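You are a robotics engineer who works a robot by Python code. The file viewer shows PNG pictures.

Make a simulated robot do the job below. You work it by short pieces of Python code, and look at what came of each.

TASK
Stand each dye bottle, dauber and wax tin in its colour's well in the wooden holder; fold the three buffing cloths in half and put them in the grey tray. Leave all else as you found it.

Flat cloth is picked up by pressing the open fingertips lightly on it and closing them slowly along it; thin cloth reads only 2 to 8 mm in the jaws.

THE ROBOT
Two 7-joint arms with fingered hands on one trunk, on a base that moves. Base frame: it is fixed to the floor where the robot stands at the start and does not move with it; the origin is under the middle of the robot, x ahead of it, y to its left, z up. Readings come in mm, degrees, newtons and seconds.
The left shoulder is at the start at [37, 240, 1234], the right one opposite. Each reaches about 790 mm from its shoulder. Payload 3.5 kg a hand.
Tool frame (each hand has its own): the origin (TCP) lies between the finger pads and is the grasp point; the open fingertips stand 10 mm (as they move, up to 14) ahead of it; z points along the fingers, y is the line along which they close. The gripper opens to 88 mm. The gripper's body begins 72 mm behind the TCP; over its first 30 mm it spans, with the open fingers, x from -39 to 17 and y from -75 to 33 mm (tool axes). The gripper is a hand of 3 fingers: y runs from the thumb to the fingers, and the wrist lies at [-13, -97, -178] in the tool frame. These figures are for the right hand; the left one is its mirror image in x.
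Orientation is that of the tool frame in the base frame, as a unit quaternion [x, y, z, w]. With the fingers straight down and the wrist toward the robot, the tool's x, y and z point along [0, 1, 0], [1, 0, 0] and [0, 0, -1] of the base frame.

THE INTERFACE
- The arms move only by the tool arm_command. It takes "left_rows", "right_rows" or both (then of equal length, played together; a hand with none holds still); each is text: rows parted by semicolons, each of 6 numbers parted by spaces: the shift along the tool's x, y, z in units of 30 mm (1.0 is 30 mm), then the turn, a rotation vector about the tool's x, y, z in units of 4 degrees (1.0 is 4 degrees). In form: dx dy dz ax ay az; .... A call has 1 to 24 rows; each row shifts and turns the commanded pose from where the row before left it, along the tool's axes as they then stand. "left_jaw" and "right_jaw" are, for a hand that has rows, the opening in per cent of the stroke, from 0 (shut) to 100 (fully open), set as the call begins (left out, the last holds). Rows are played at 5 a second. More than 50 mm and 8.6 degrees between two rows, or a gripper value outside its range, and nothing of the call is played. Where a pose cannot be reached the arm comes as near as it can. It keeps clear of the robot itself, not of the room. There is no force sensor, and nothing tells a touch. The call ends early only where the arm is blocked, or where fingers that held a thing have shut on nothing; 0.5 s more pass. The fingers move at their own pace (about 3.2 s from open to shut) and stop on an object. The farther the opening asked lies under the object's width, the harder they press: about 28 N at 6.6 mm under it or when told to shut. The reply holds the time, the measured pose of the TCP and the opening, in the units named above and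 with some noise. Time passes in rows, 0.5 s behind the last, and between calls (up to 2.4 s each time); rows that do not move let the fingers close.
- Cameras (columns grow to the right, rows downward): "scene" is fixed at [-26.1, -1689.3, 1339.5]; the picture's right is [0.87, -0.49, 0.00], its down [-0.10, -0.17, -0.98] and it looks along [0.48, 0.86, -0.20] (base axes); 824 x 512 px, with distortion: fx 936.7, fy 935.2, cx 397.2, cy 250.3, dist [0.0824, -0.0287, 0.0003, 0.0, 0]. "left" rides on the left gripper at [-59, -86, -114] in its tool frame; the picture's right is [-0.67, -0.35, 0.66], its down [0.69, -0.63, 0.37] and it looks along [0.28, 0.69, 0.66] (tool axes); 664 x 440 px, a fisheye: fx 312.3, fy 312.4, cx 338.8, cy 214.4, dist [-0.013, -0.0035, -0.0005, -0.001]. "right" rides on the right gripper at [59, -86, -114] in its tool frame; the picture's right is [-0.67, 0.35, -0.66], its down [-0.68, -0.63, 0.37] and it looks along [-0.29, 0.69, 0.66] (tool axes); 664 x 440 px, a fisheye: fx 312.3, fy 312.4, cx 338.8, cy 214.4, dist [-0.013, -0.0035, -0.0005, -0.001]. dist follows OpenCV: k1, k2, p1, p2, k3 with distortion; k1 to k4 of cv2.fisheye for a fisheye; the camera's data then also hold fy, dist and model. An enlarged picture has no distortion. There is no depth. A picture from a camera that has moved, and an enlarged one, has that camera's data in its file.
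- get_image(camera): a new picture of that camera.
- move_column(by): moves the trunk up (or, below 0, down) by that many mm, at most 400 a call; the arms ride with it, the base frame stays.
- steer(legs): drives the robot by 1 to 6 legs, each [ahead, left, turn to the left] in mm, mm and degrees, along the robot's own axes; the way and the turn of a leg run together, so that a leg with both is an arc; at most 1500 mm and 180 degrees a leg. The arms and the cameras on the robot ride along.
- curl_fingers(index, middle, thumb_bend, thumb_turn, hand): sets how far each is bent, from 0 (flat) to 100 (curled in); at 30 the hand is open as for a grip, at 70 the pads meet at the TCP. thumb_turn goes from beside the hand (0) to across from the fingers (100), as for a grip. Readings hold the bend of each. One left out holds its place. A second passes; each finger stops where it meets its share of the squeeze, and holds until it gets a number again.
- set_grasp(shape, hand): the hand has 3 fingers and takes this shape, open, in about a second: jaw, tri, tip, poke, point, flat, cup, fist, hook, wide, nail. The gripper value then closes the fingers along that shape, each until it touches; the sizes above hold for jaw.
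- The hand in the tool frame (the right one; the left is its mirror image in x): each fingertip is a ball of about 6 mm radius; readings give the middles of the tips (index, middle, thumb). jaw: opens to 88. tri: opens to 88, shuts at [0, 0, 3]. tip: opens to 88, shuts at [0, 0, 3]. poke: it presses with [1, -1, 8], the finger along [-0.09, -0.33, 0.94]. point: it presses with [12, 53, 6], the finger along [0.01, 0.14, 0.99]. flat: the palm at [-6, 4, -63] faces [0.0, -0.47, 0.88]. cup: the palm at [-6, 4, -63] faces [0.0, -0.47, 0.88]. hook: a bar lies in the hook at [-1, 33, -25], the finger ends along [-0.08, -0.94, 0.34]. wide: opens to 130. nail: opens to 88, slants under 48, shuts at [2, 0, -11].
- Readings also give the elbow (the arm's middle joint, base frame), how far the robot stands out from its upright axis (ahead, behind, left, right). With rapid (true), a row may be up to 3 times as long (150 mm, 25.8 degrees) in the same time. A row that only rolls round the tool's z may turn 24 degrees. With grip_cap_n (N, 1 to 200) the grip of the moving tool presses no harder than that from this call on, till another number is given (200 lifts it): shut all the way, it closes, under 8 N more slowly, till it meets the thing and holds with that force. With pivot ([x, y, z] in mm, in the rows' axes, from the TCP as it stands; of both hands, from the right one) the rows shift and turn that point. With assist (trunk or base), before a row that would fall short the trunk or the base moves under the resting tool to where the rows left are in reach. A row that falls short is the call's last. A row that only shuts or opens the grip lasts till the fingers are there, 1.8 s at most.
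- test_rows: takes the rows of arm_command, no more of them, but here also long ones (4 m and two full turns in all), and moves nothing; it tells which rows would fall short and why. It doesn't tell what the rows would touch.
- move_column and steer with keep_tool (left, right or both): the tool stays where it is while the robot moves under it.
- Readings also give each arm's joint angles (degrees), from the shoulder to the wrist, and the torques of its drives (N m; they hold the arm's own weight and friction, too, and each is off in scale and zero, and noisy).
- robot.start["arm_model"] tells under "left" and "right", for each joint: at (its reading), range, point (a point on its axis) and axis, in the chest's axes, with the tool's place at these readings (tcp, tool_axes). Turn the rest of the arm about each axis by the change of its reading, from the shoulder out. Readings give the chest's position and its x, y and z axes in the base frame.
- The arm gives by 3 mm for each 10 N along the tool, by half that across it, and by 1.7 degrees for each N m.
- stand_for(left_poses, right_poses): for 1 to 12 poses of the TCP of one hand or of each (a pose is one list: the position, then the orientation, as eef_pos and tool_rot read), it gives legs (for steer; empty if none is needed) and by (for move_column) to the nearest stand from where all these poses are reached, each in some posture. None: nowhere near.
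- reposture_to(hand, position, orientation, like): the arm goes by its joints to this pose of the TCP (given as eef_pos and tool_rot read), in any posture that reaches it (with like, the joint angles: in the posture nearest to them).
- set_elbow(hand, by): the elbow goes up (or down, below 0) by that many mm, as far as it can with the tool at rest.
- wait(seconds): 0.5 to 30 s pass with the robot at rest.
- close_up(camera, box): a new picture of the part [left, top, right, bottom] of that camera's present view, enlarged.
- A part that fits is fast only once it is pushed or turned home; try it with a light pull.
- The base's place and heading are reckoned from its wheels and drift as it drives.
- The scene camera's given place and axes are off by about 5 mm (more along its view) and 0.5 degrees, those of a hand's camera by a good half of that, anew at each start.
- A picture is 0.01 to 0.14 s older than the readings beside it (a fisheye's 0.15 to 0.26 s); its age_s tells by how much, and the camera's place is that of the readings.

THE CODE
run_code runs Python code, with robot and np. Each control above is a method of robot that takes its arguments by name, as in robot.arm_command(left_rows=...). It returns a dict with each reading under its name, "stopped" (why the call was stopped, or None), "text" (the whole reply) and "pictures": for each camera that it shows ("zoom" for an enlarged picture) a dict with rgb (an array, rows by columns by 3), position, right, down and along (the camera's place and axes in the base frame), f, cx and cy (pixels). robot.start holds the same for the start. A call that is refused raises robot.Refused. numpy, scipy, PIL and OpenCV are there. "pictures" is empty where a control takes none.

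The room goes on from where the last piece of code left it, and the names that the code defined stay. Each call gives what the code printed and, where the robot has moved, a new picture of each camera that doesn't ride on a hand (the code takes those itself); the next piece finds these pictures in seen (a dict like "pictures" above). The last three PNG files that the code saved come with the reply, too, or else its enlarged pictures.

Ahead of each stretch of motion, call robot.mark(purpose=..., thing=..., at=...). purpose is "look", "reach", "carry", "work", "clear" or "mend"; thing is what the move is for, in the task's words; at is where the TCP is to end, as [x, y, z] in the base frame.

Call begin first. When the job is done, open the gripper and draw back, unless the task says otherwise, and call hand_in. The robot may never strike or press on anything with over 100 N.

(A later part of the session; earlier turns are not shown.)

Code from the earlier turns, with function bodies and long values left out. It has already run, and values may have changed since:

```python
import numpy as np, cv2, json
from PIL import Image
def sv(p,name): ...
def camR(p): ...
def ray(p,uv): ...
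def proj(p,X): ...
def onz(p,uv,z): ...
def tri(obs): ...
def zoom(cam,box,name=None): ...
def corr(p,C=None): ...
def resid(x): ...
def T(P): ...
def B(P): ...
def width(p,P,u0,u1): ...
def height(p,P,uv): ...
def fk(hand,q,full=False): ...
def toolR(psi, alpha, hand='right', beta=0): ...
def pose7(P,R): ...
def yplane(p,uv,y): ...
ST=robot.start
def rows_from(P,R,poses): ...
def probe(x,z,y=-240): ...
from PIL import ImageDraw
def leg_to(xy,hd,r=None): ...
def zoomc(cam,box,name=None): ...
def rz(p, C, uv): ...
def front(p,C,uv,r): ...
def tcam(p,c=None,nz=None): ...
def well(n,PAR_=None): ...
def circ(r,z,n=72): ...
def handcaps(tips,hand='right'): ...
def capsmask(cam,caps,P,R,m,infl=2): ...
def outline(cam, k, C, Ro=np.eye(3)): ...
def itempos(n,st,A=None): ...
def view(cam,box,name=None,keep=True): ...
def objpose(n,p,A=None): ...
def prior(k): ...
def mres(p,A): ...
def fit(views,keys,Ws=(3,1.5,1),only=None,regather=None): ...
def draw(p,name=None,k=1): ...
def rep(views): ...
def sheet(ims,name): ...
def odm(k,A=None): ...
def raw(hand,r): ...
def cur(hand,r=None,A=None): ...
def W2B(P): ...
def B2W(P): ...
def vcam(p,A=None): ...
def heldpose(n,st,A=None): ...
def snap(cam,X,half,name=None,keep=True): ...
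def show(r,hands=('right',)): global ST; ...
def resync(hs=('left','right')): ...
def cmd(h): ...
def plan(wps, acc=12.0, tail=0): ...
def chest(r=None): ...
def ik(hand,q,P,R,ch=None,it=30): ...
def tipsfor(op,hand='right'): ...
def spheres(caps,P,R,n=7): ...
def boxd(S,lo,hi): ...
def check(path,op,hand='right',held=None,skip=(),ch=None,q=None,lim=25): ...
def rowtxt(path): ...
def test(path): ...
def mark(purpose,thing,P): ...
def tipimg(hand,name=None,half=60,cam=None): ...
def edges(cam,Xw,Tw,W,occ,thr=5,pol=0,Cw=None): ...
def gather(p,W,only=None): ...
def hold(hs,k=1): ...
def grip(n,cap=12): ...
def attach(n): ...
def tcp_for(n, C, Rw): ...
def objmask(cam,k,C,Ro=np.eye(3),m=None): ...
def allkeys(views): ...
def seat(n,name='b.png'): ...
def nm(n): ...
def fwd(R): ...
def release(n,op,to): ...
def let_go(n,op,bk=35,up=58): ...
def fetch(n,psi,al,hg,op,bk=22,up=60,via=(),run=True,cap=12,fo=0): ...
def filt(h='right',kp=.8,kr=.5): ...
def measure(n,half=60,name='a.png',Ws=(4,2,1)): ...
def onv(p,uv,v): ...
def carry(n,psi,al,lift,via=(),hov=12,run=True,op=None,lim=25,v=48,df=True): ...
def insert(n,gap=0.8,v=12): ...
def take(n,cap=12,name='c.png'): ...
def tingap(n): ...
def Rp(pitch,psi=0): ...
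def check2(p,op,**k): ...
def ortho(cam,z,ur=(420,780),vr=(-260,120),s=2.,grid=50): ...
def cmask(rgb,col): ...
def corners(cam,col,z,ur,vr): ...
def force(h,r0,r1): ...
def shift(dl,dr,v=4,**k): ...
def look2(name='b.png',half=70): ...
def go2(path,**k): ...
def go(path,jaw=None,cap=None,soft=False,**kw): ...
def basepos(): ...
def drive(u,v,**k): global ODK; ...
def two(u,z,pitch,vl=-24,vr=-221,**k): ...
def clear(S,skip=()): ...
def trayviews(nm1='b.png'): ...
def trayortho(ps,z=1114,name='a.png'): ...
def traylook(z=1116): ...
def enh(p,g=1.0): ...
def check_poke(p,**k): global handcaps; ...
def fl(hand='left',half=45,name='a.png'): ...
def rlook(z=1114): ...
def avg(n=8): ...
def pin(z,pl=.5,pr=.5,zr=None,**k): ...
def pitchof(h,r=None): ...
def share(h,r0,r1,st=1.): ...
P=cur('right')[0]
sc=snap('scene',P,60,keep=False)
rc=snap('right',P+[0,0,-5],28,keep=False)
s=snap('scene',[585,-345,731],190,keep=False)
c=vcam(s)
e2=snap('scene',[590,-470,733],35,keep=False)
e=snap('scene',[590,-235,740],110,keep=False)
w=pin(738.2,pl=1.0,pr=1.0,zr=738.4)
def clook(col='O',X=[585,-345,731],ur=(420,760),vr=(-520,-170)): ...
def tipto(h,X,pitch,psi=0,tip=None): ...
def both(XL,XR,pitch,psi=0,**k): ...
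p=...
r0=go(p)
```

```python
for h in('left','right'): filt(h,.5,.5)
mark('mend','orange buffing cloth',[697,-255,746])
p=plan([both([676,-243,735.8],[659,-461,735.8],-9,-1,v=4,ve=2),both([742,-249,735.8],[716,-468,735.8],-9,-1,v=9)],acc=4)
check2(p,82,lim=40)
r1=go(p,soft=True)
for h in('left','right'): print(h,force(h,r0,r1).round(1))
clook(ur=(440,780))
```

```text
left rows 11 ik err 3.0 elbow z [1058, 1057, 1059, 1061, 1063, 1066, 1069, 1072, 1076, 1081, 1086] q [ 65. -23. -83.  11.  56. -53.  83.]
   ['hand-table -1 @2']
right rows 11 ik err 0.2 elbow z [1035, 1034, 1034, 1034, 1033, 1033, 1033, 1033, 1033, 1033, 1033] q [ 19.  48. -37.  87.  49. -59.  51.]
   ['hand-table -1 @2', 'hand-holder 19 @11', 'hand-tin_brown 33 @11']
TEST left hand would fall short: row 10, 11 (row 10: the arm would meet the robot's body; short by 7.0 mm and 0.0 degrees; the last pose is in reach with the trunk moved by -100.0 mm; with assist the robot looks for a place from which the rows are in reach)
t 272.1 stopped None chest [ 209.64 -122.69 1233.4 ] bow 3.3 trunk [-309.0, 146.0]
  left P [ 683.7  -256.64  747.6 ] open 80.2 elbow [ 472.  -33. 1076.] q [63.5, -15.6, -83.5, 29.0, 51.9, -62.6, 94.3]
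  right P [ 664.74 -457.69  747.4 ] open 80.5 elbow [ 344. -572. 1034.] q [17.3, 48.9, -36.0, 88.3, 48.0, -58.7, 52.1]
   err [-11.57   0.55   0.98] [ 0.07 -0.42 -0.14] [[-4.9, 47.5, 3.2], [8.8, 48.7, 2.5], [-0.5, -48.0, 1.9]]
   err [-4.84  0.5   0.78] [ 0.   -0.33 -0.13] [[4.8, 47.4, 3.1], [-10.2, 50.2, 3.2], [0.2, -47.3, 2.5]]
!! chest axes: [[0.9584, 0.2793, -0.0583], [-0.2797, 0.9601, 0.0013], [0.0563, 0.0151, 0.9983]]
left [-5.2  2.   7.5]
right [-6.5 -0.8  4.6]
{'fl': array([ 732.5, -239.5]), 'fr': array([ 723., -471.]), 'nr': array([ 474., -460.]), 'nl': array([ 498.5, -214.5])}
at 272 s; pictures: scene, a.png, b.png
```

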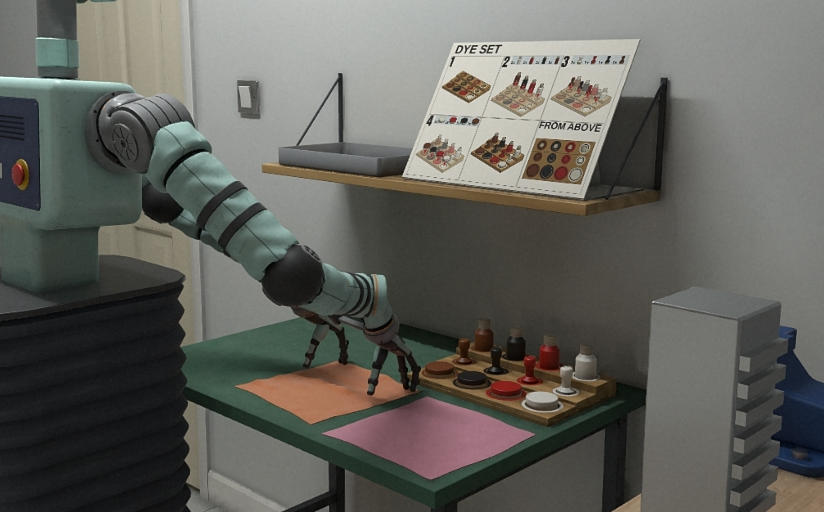

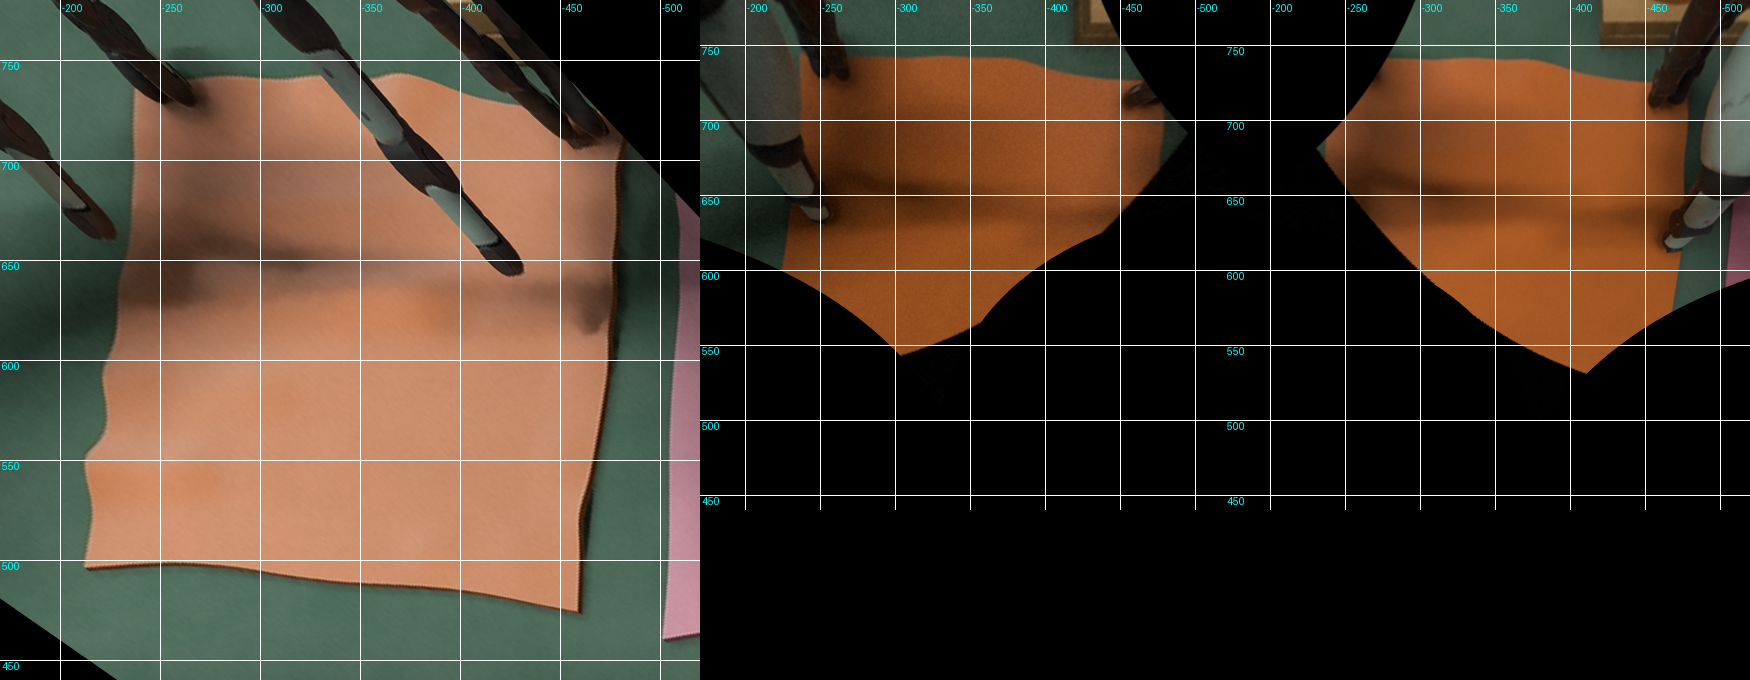

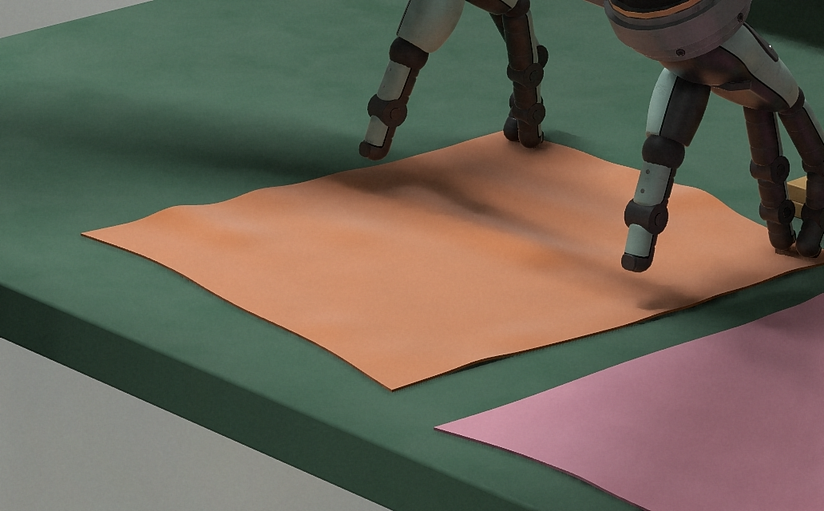

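```python
def pin(z,pl=2.,pr=2.,zr=None,**k): return dict(left=(np.array([615.5,-254,z]),Rp(pl,-4)),right=(np.array([602.,-448,z if zr is None else zr]),Rp(pr,-4)),**k)
up={h:(cmd(h)[0]+[-6,0,18],cmd(h)[1]) for h in('left','right')}
p=plan([dict(v=10,b=10,**up),pin(762,v=14,b=12),pin(744,v=7)],acc=6)
if check2(p,40,lim=30):
    mark('reach','orange buffing cloth',[615.5,-254,739]); r0=go(p,jaw=33)
    clook(ur=(440,780))
```

```text
left rows 11 ik err 0.3 elbow z [1076, 1076, 1074, 1071, 1066, 1061, 1056, 1051, 1047, 1045, 1044] q [ 57.  -6. -93.  61.  36. -80. 123.]
   ['hand-table 3 @11']
right rows 11 ik err 0.3 elbow z [1035, 1038, 1039, 1037, 1034, 1031, 1028, 1025, 1021, 1018, 1016] q [ -0.  48. -30. 103.  22. -53.  65.]
   ['hand-table 3 @11']
TEST every row is in reach
t 274.8 stopped None chest [ 211.05 -123.2  1233.7 ] bow 3.4 trunk [-309.0, 146.0]
  left P [ 616.07 -253.13  742.8 ] open 33.3 elbow [ 477.   25. 1044.] q [56.4, -5.3, -92.4, 61.6, 36.4, -81.0, 122.9]
  right P [ 602.53 -448.47  742.9 ] open 34.0 elbow [ 259. -576. 1020.] q [-0.4, 48.3, -30.8, 103.1, 22.4, -52.7, 65.1]
   err [ 0.57  0.87 -1.2 ] [-0.08  0.31  0.05] [[-4.9, 22.1, 2.7], [9.3, 22.6, 3.0], [-0.5, -22.3, 1.9]]
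   err [ 0.53 -0.47 -1.1 ] [-0.06  0.47  0.3 ] [[5.4, 21.9, 2.6], [-9.5, 23.3, 2.9], [-0.1, -23.5, 1.8]]
{'fl': array([ 694., -212.]), 'fr': array([ 722.5, -471.5]), 'nr': array([ 474., -460.]), 'nl': array([ 499., -215.])}
at 275 s; pictures: scene, a.png, b.png
```

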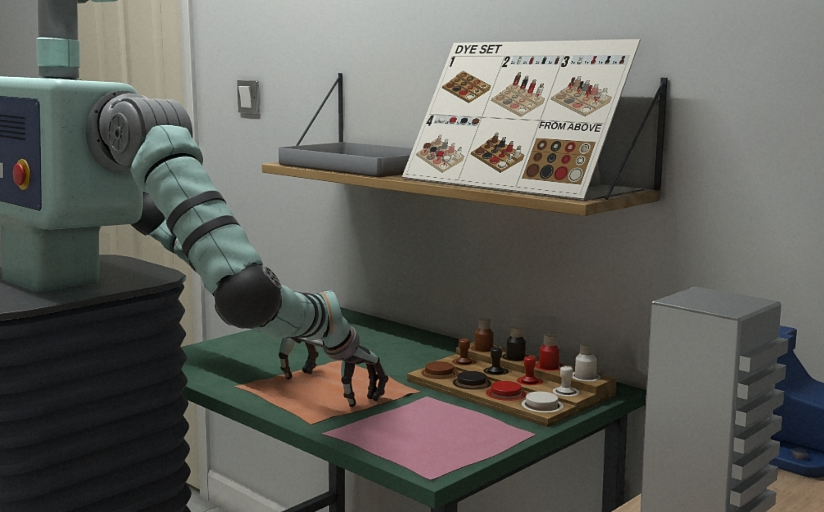

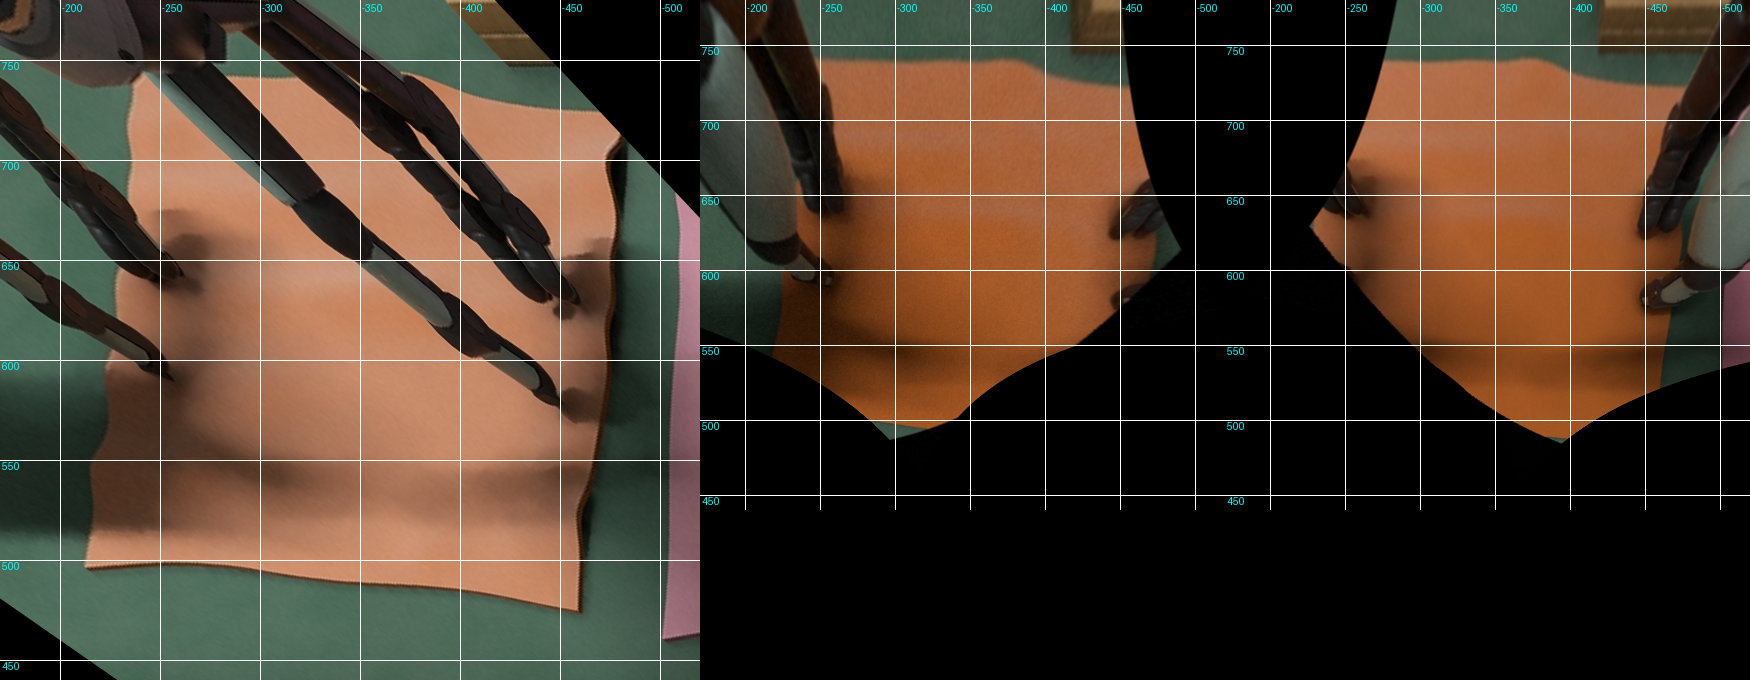

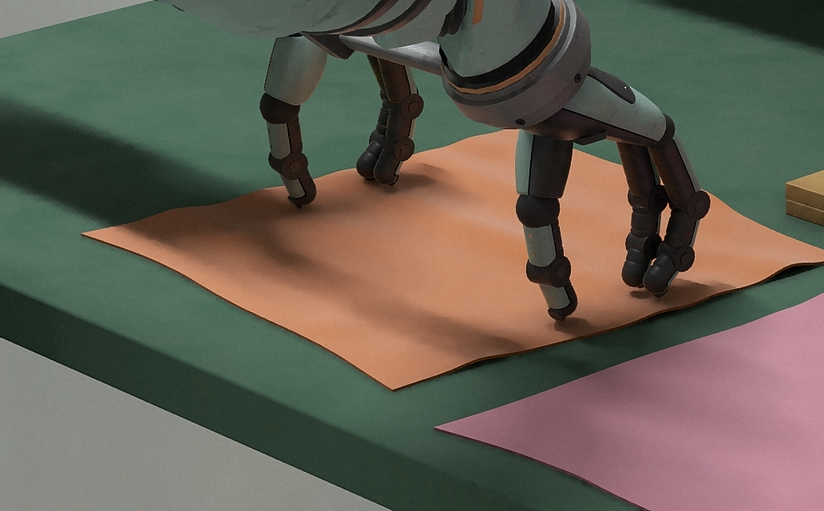

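```python
ims=[]
for h in('left','right'):
    P,R=cur(h); p_=snap('scene',P+[0,0,5],42,keep=False); c=vcam(p_); im=enh(p_); d=ImageDraw.Draw(im)
    for t in ST[h+'_fingertips']:
        X=P+R@np.array(t); u,v=proj(c,X); rr=6*c['f']/np.linalg.norm(X-c['position']); d.ellipse([u-rr,v-rr,u+rr,v+rr],outline=(0,255,255))
    ims.append(im)
sheet(ims,'a.png')
sheet([enh(snap('right',cur('left')[0],42,keep=False)),enh(snap('left',cur('right')[0],42,keep=False))],'b.png')
```

```text
at 275 s; pictures: a.png, b.png
```

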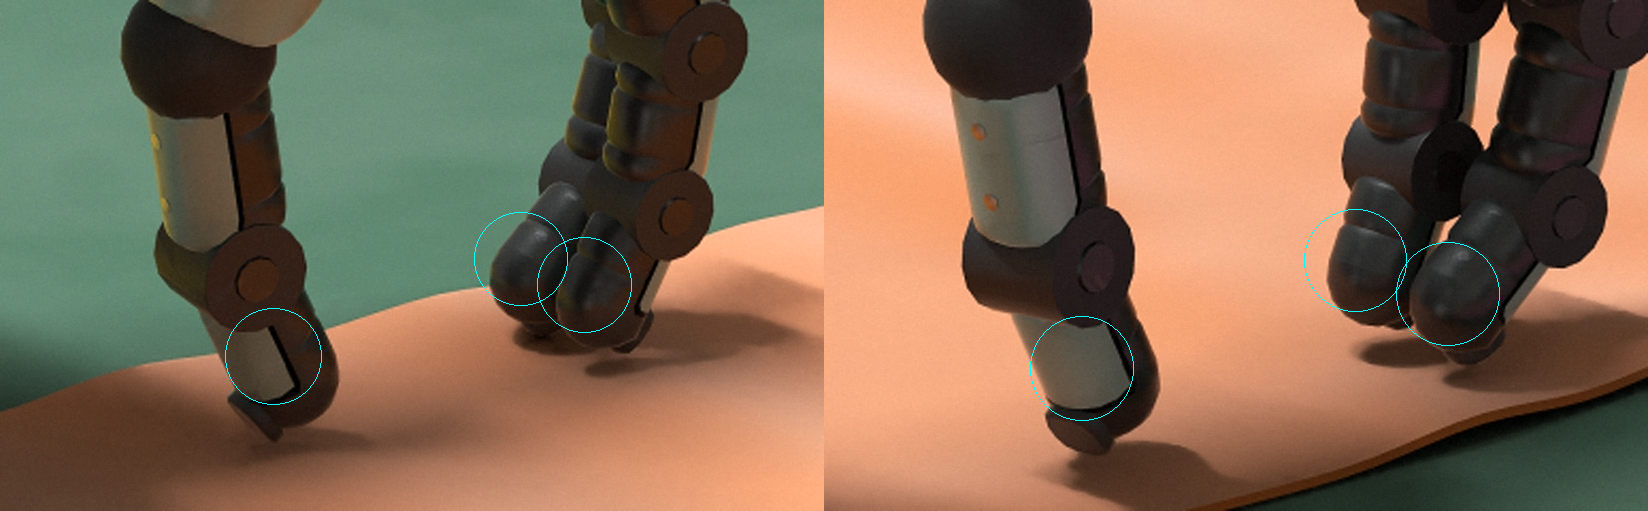

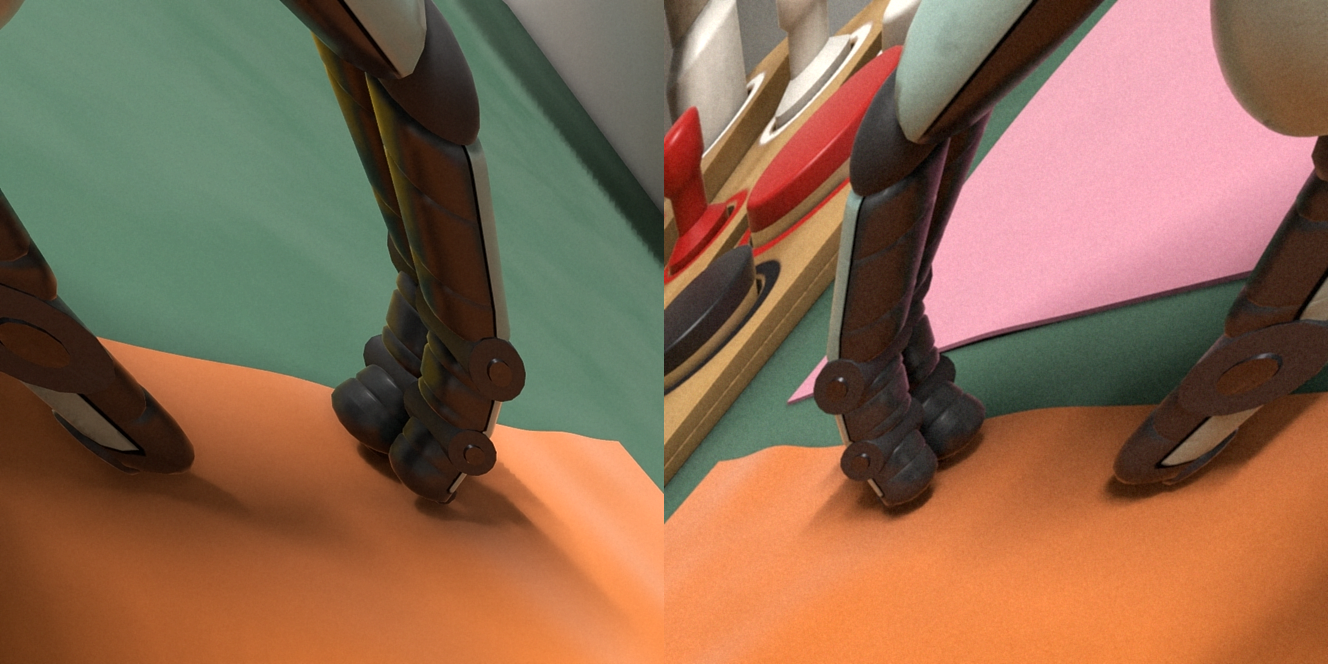

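```python
for h in('left','right'): filt(h,.6,.5)
a=pin(743.2,1.5,1.5); b=pin(740.5,1.5,1.5); c=pin(738.4,1.5,1.5)
p={h:[a[h]]*3+[b[h],c[h]] for h in a}
r1=go(p,jaw=55,soft=True)
def tipzoom(name='a.png',half=48):
    ims=[]
    for h in('left','right'):
        P,R=cur(h); print(h,'pitch %.2f'%pitchof(h),'tips z',[float((P+R@np.array(t))[2].round(1)) for t in ST[h+'_fingertips']])
        ims.append(enh(snap('scene',P+[0,0,5],half,keep=False)))
    sheet(ims,name)
for h in('left','right'): print(h,force(h,r0,r1).round(1)); share(h,r0,r1,.5)
tipzoom()
```

```text
t 276.2 stopped None chest [ 209.85 -122.33 1233.8 ] bow 3.3 trunk [-309.0, 146.0]
  left P [ 614.72 -253.46  740.2 ] open 53.1 elbow [ 475.   21. 1043.] q [56.3, -6.0, -92.3, 60.1, 36.9, -80.3, 121.8]
  right P [ 603.14 -447.82  740.3 ] open 53.8 elbow [ 261. -575. 1019.] q [0.0, 48.0, -31.1, 102.2, 22.5, -52.2, 64.7]
   err [-0.78  0.54  1.8 ] [0.22 0.32 0.05] [[-4.7, 33.2, 2.6], [9.2, 33.5, 3.0], [0.2, -34.3, 1.7]]
   err [1.14 0.18 1.9 ] [-0.09 -0.03  0.3 ] [[4.5, 32.8, 3.6], [-8.7, 33.0, 3.3], [-0.7, -34.7, 2.4]]
left [-1.5  2.2  7.4]
left thumb,fingers,fx,fy [3.8 2.3 0.3 0. ] sd [1.7 1.3 0.3 0.4] res [ 0.43 -0.46 -0.19 -0.27  0.01  0.02 -0.04]
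right [-1.   0.5  5.7]
right thumb,fingers,fx,fy [ 1.5  4.   0.  -0.2] sd [2.1 1.7 0.2 0.4] res [ 0.74  0.77 -0.4  -0.13  0.02  0.03 -0.04]
left pitch 1.16 tips z [738.3, 737.9, 737.8]
right pitch 1.54 tips z [737.6, 737.9, 737.0]
at 276 s; pictures: scene, a.png
```

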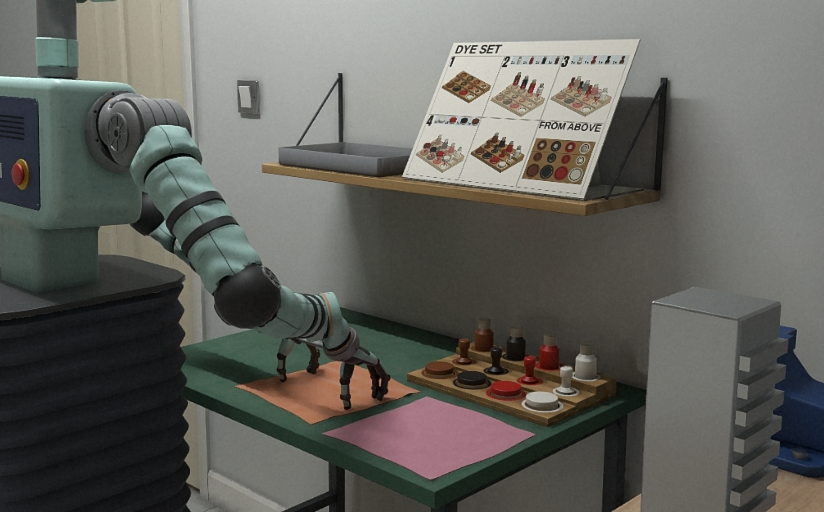

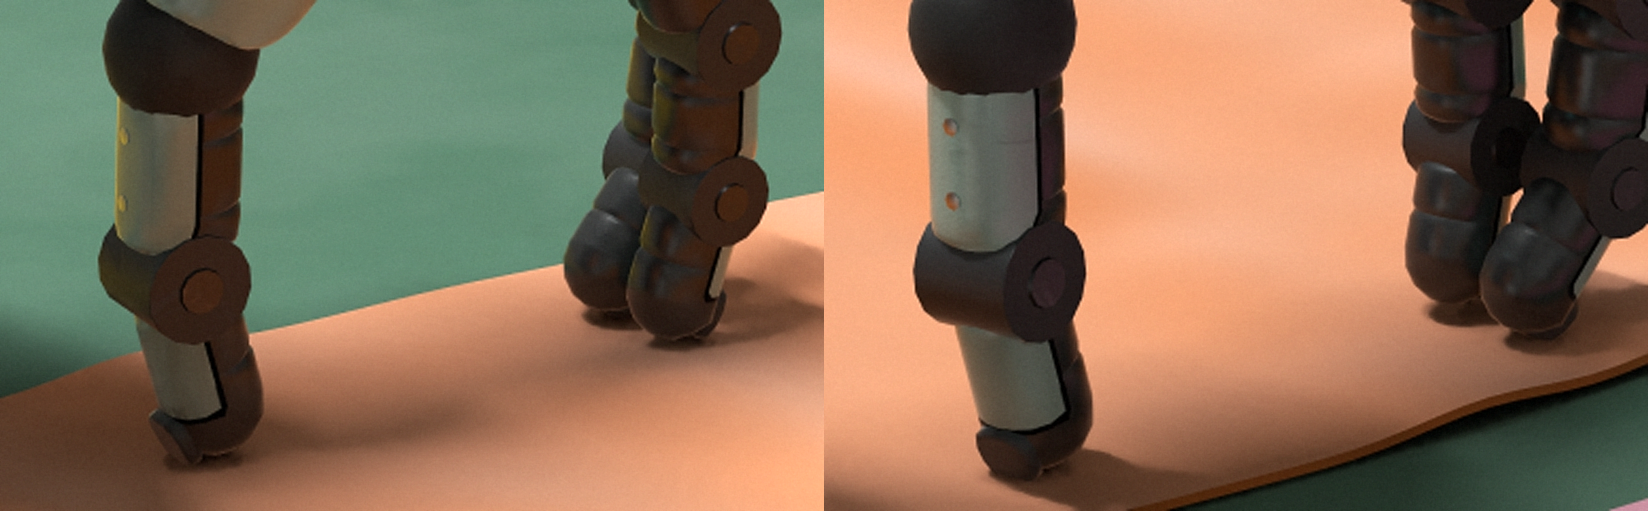

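```python
r4=go(hold(('left','right'),10),jaw=0,cap=25,soft=True)
for h in('left','right'): print(h,'F',force(h,r0,r4).round(1))
clook(ur=(440,780)); tipzoom('c.png',55)
```

```text
t 279.7 stopped stopped in row 4 (right hand): the held thing left the tool; the commanded pose is now the measured one chest [ 210.26 -122.35 1233.8 ] bow 3.4 trunk [-309.0, 145.0]
  left P [ 615.82 -253.26  740.8 ] open 0.0 elbow [ 476.   23. 1043.] q [56.3, -5.7, -92.3, 60.5, 36.4, -80.3, 122.2]
  right P [ 603.34 -447.14  741.2 ] open 0.0 elbow [ 260. -574. 1018.] q [-0.1, 47.7, -30.8, 102.5, 22.6, -53.0, 65.1]
   err [0.32 0.74 2.4 ] [-0.09 -0.03  0.05] [[-4.8, -3.9, 1.4], [9.0, 2.2, 3.7], [4.4, -4.6, 2.1]]
   err [1.34 0.86 2.8 ] [-0.06  0.13 -0.11] [[4.6, 1.1, 3.4], [-9.0, -1.0, 3.6], [-0.4, -7.6, 3.5]]
!! stopped in row 4 (right hand): the held thing left the tool; the commanded pose is now the measured one
left F [0.3 2.6 8.2]
right F [0.6 0.9 3.4]
{'fl': array([ 655.5, -231. ]), 'fr': array([ 661.5, -479. ]), 'nr': array([ 490.5, -463.5]), 'nl': array([ 503.5, -217.5])}
left pitch 1.54 tips z [739.3, 737.1, 738.6]
right pitch 1.38 tips z [737.8, 737.6, 737.5]
at 284 s; pictures: scene, a.png, b.png, c.png
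```

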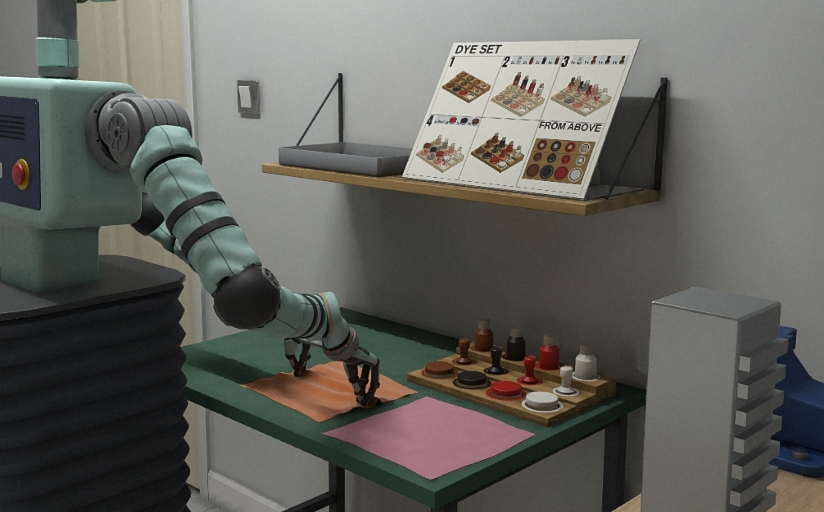

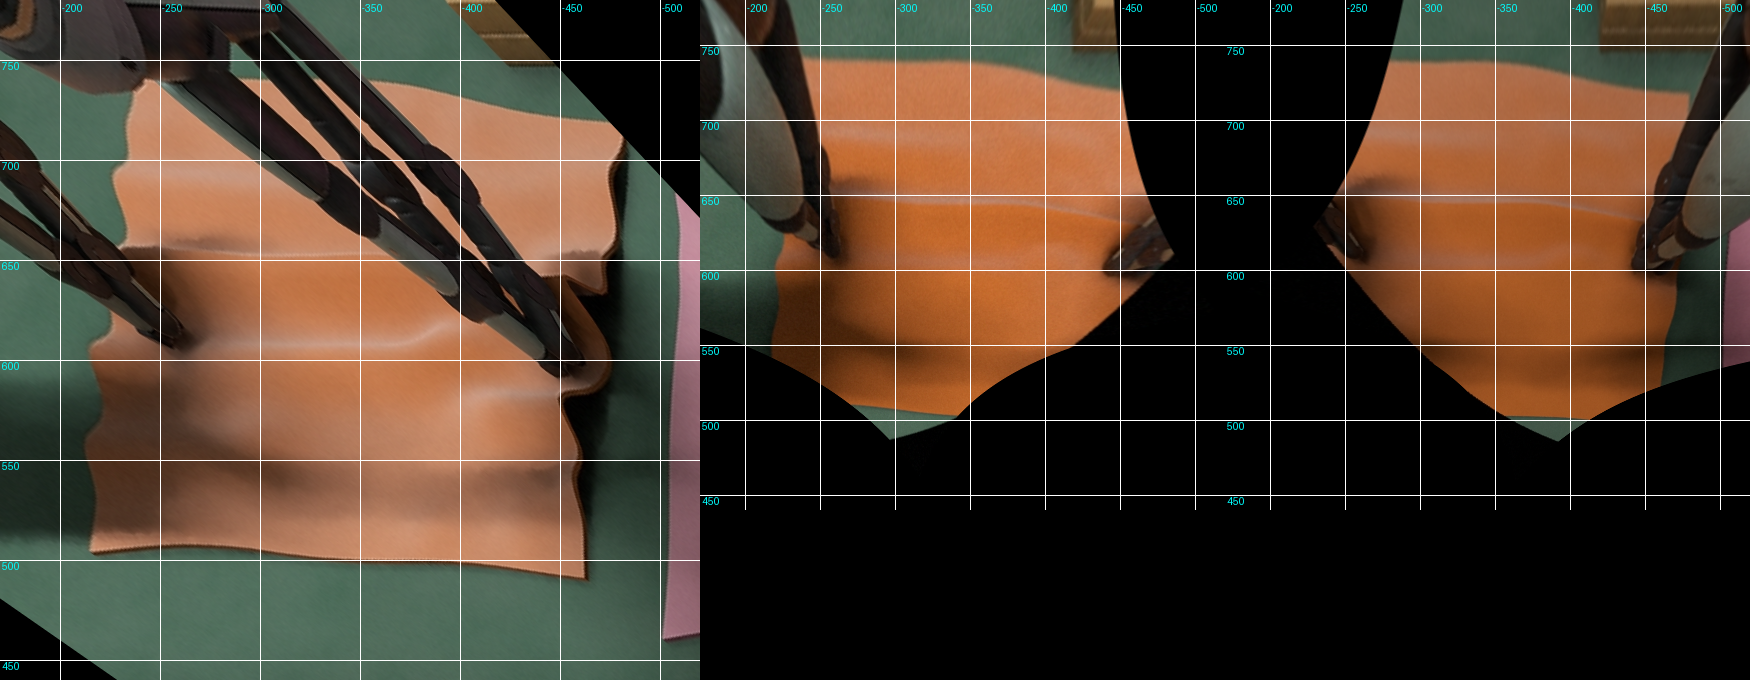

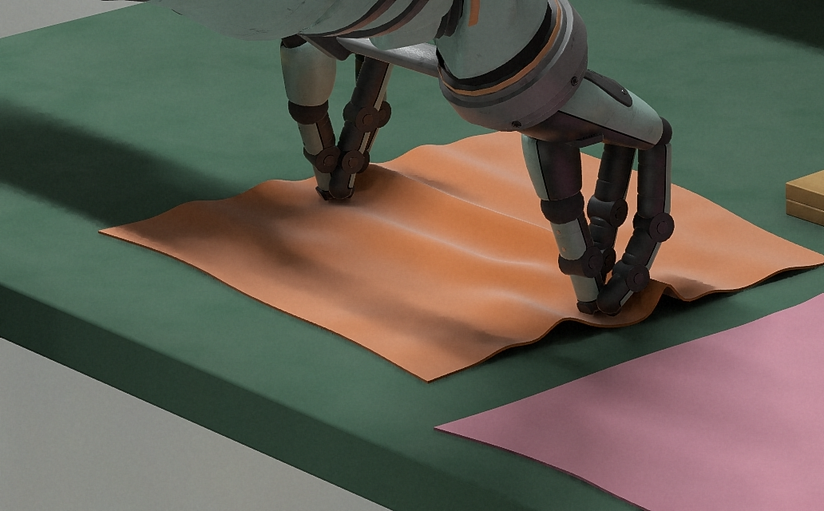

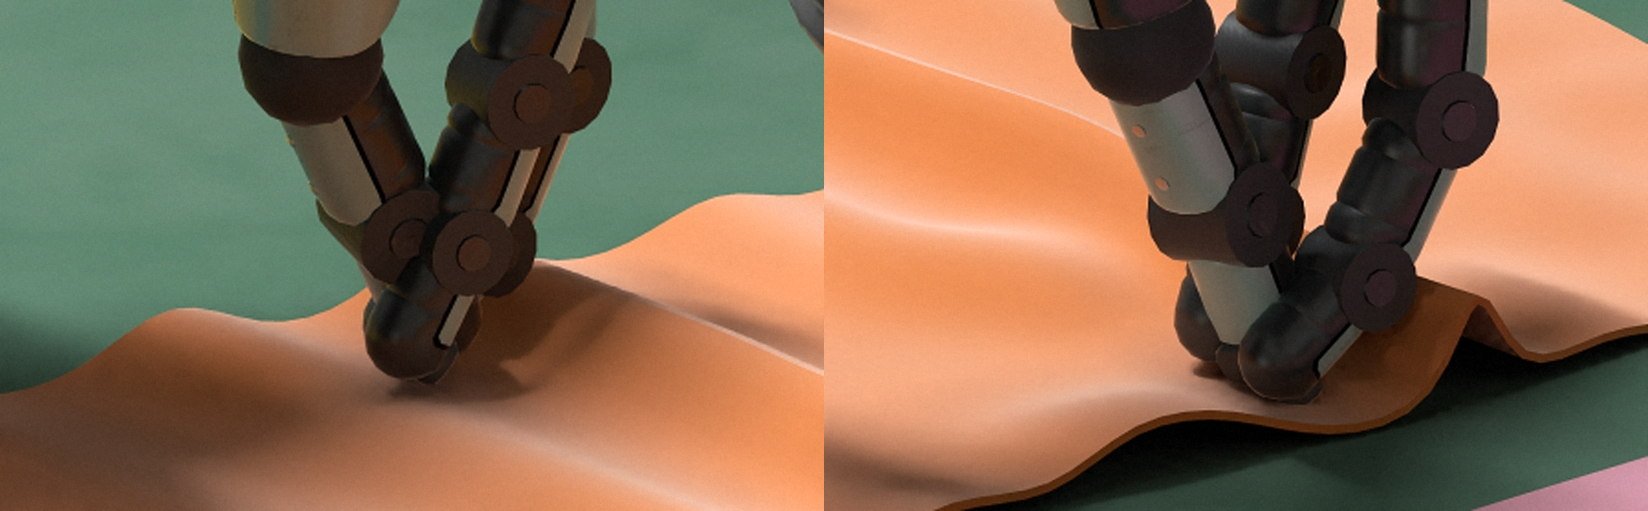

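```python
TT=[0,-50,1.2]
def thumbs(XL,XR,pitch=4,psi=-4,**k): return dict(left=tipto('left',XL,pitch,psi,TT),right=tipto('right',XR,pitch,psi,TT),**k)
up={h:(cmd(h)[0]+[2,0,22],cmd(h)[1]) for h in('left','right')}
p=plan([dict(v=10,b=10,**up),thumbs([601,-251,757],[585,-446,757],v=6)],acc=6,tail=2)
if check2(p,80,lim=30):
    mark('mend','orange buffing cloth',p['left'][-1][0]); r0=go(p,jaw=88,soft=True)
    clook(ur=(440,780))
    sheet([enh(snap('scene',[610,-225,735],135,keep=False)),enh(snap('scene',[603,-470,735],115,keep=False))],'c.png')
```

```text
left rows 10 ik err 0.1 elbow z [1045, 1047, 1050, 1052, 1053, 1055, 1056, 1057, 1057, 1057] q [ 60.  -6. -91.  58.  36. -77. 120.]
   ['hand-table 1 @1']
right rows 10 ik err 0.2 elbow z [1018, 1021, 1023, 1022, 1021, 1020, 1019, 1019, 1019, 1019] q [  4.  48. -30. 101.  24. -53.  64.]
   ['hand-table 2 @1']
TEST every row is in reach
t 288.5 stopped None chest [ 211.18 -123.14 1233.7 ] bow 3.4 trunk [-309.0, 145.0]
  left P [ 649.88 -255.09  759.  ] open 80.9 elbow [ 484.   21. 1054.] q [58.9, -5.5, -89.9, 58.1, 35.8, -78.2, 119.2]
  right P [ 634.35 -449.75  760.2 ] open 85.8 elbow [ 278. -574. 1019.] q [3.3, 47.8, -29.7, 101.7, 24.2, -53.5, 64.1]
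   err [-0.8  -0.61 -2.68] [-0.06  0.26  0.14] [[-4.7, 49.7, 1.4], [9.0, 49.9, 2.9], [-0.1, -49.7, 0.6]]
   err [-0.32 -0.27 -1.48] [ 0.01  0.17 -0.11] [[4.9, 48.7, 2.1], [-10.0, 50.3, 4.3], [0.0, -49.7, 1.0]]
{'fl': array([ 673.5, -200. ]), 'fr': array([ 717.5, -476. ]), 'nr': array([ 496.5, -463. ]), 'nl': array([ 517.5, -218. ])}
at 293 s; pictures: scene, a.png, b.png, c.png
```

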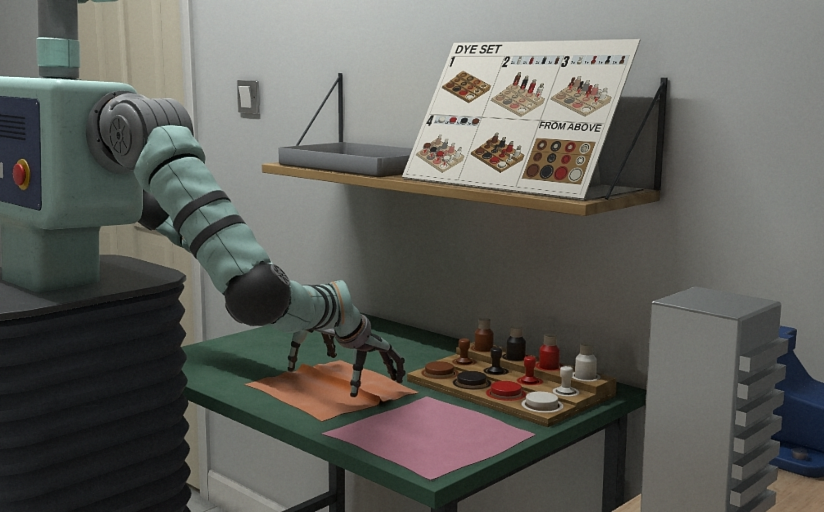

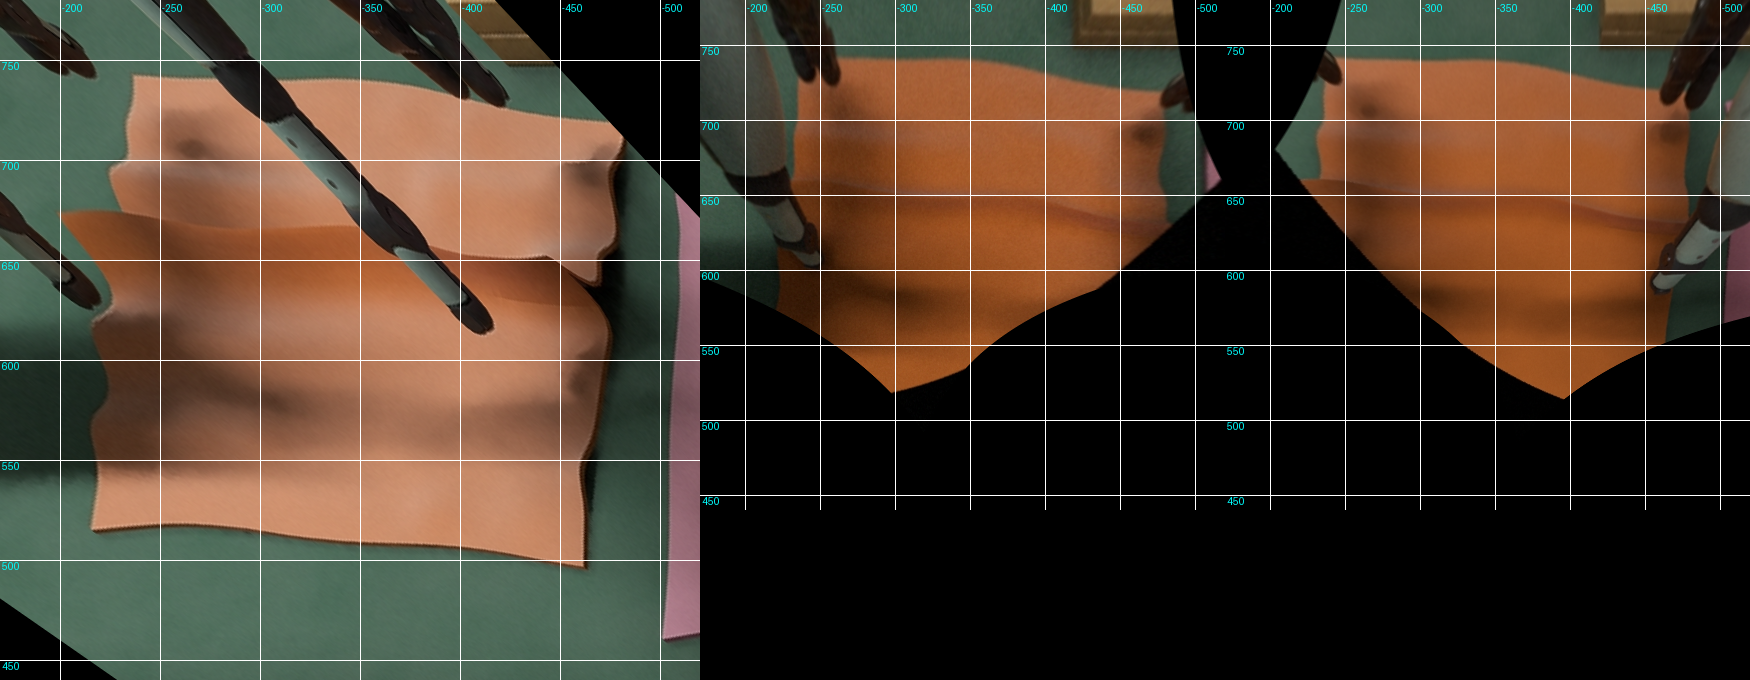

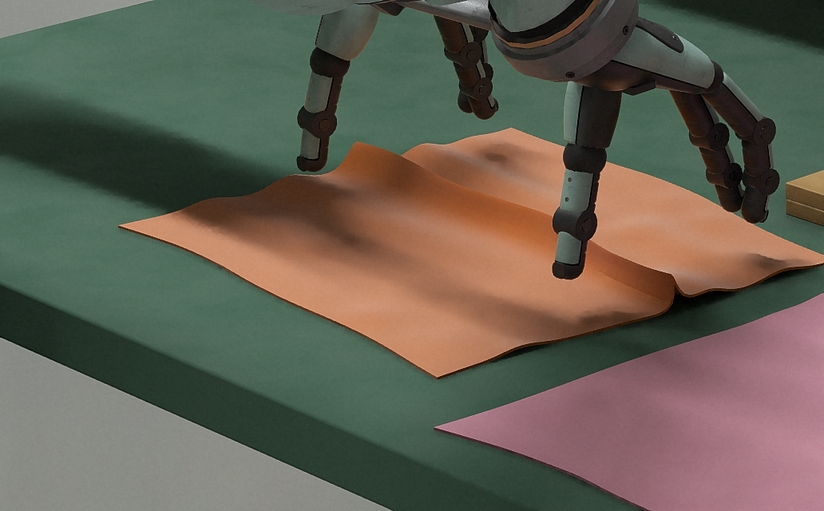

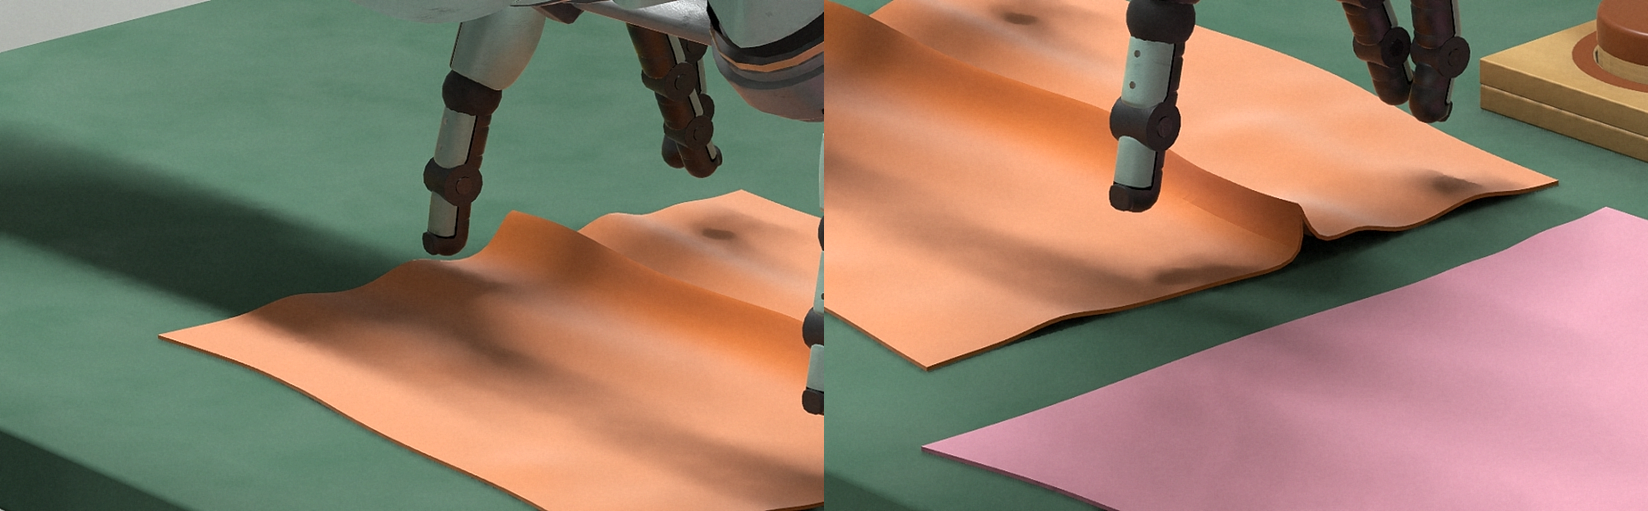

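```python
for h in('left','right'): filt(h,.8,.5)
p=plan([thumbs([611,-252,744],[595.5,-446,744],v=8,b=4),thumbs([611,-252,735.7],[595.5,-446,735.7],v=4,ve=1.5),thumbs([583,-250,735.7],[561.5,-443.6,735.7],v=7)],acc=4)
if check2(p,86,lim=30):
    mark('mend','orange buffing cloth',p['left'][-1][0]); r1=go(p,soft=True)
    for h in('left','right'): print(h,force(h,r0,r1).round(1),cur(h)[0]+cur(h)[1]@np.array(ST[h+'_fingertips'][2]))
    clook(ur=(440,780))
```

```text
left rows 11 ik err 0.3 elbow z [1054, 1054, 1054, 1053, 1052, 1051, 1050, 1048, 1046, 1045, 1043] q [ 56.  -7. -92.  57.  33. -77. 121.]
   ['hand-table -3 @5']
right rows 11 ik err 0.1 elbow z [1016, 1013, 1011, 1010, 1009, 1009, 1009, 1009, 1010, 1010, 1010] q [ -0.  46. -30. 101.  19. -50.  65.]
   ['hand-table -3 @5']
TEST every row is in reach
t 297.7 stopped None chest [ 210.85 -122.83 1233.8 ] bow 3.4 trunk [-309.0, 145.0]
  left P [ 632.   -253.51  740.4 ] open 78.9 elbow [ 476.   19. 1045.] q [56.8, -6.4, -92.6, 57.4, 34.0, -77.7, 121.7]
  right P [ 611.48 -447.44  740.4 ] open 83.8 elbow [ 256. -568. 1011.] q [-0.9, 45.8, -29.3, 101.4, 18.6, -50.0, 64.2]
   err [-0.67 -0.04  0.02] [-0.03  0.42 -0.02] [[-4.7, 49.7, 1.4], [9.0, 49.9, 2.9], [-0.2, -48.2, -0.3]]
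   err [ 0.31 -0.37  0.02] [ 0.05 -0.08 -0.11] [[4.9, 48.7, 2.1], [-10.0, 50.3, 4.3], [1.4, -52.9, 0.4]]
left [0.4 1.2 4.7] [ 583.98 -250.34  737.69]
right [ 2.3 -0.1  3.1] [ 558.98 -442.26  736.24]
{'fl': array([ 768. , -295.5]), 'fr': array([ 706. , -486.5]), 'nr': array([ 470. , -448.5]), 'nl': array([ 514. , -214.5])}
at 300 s; pictures: scene, a.png, b.png
```

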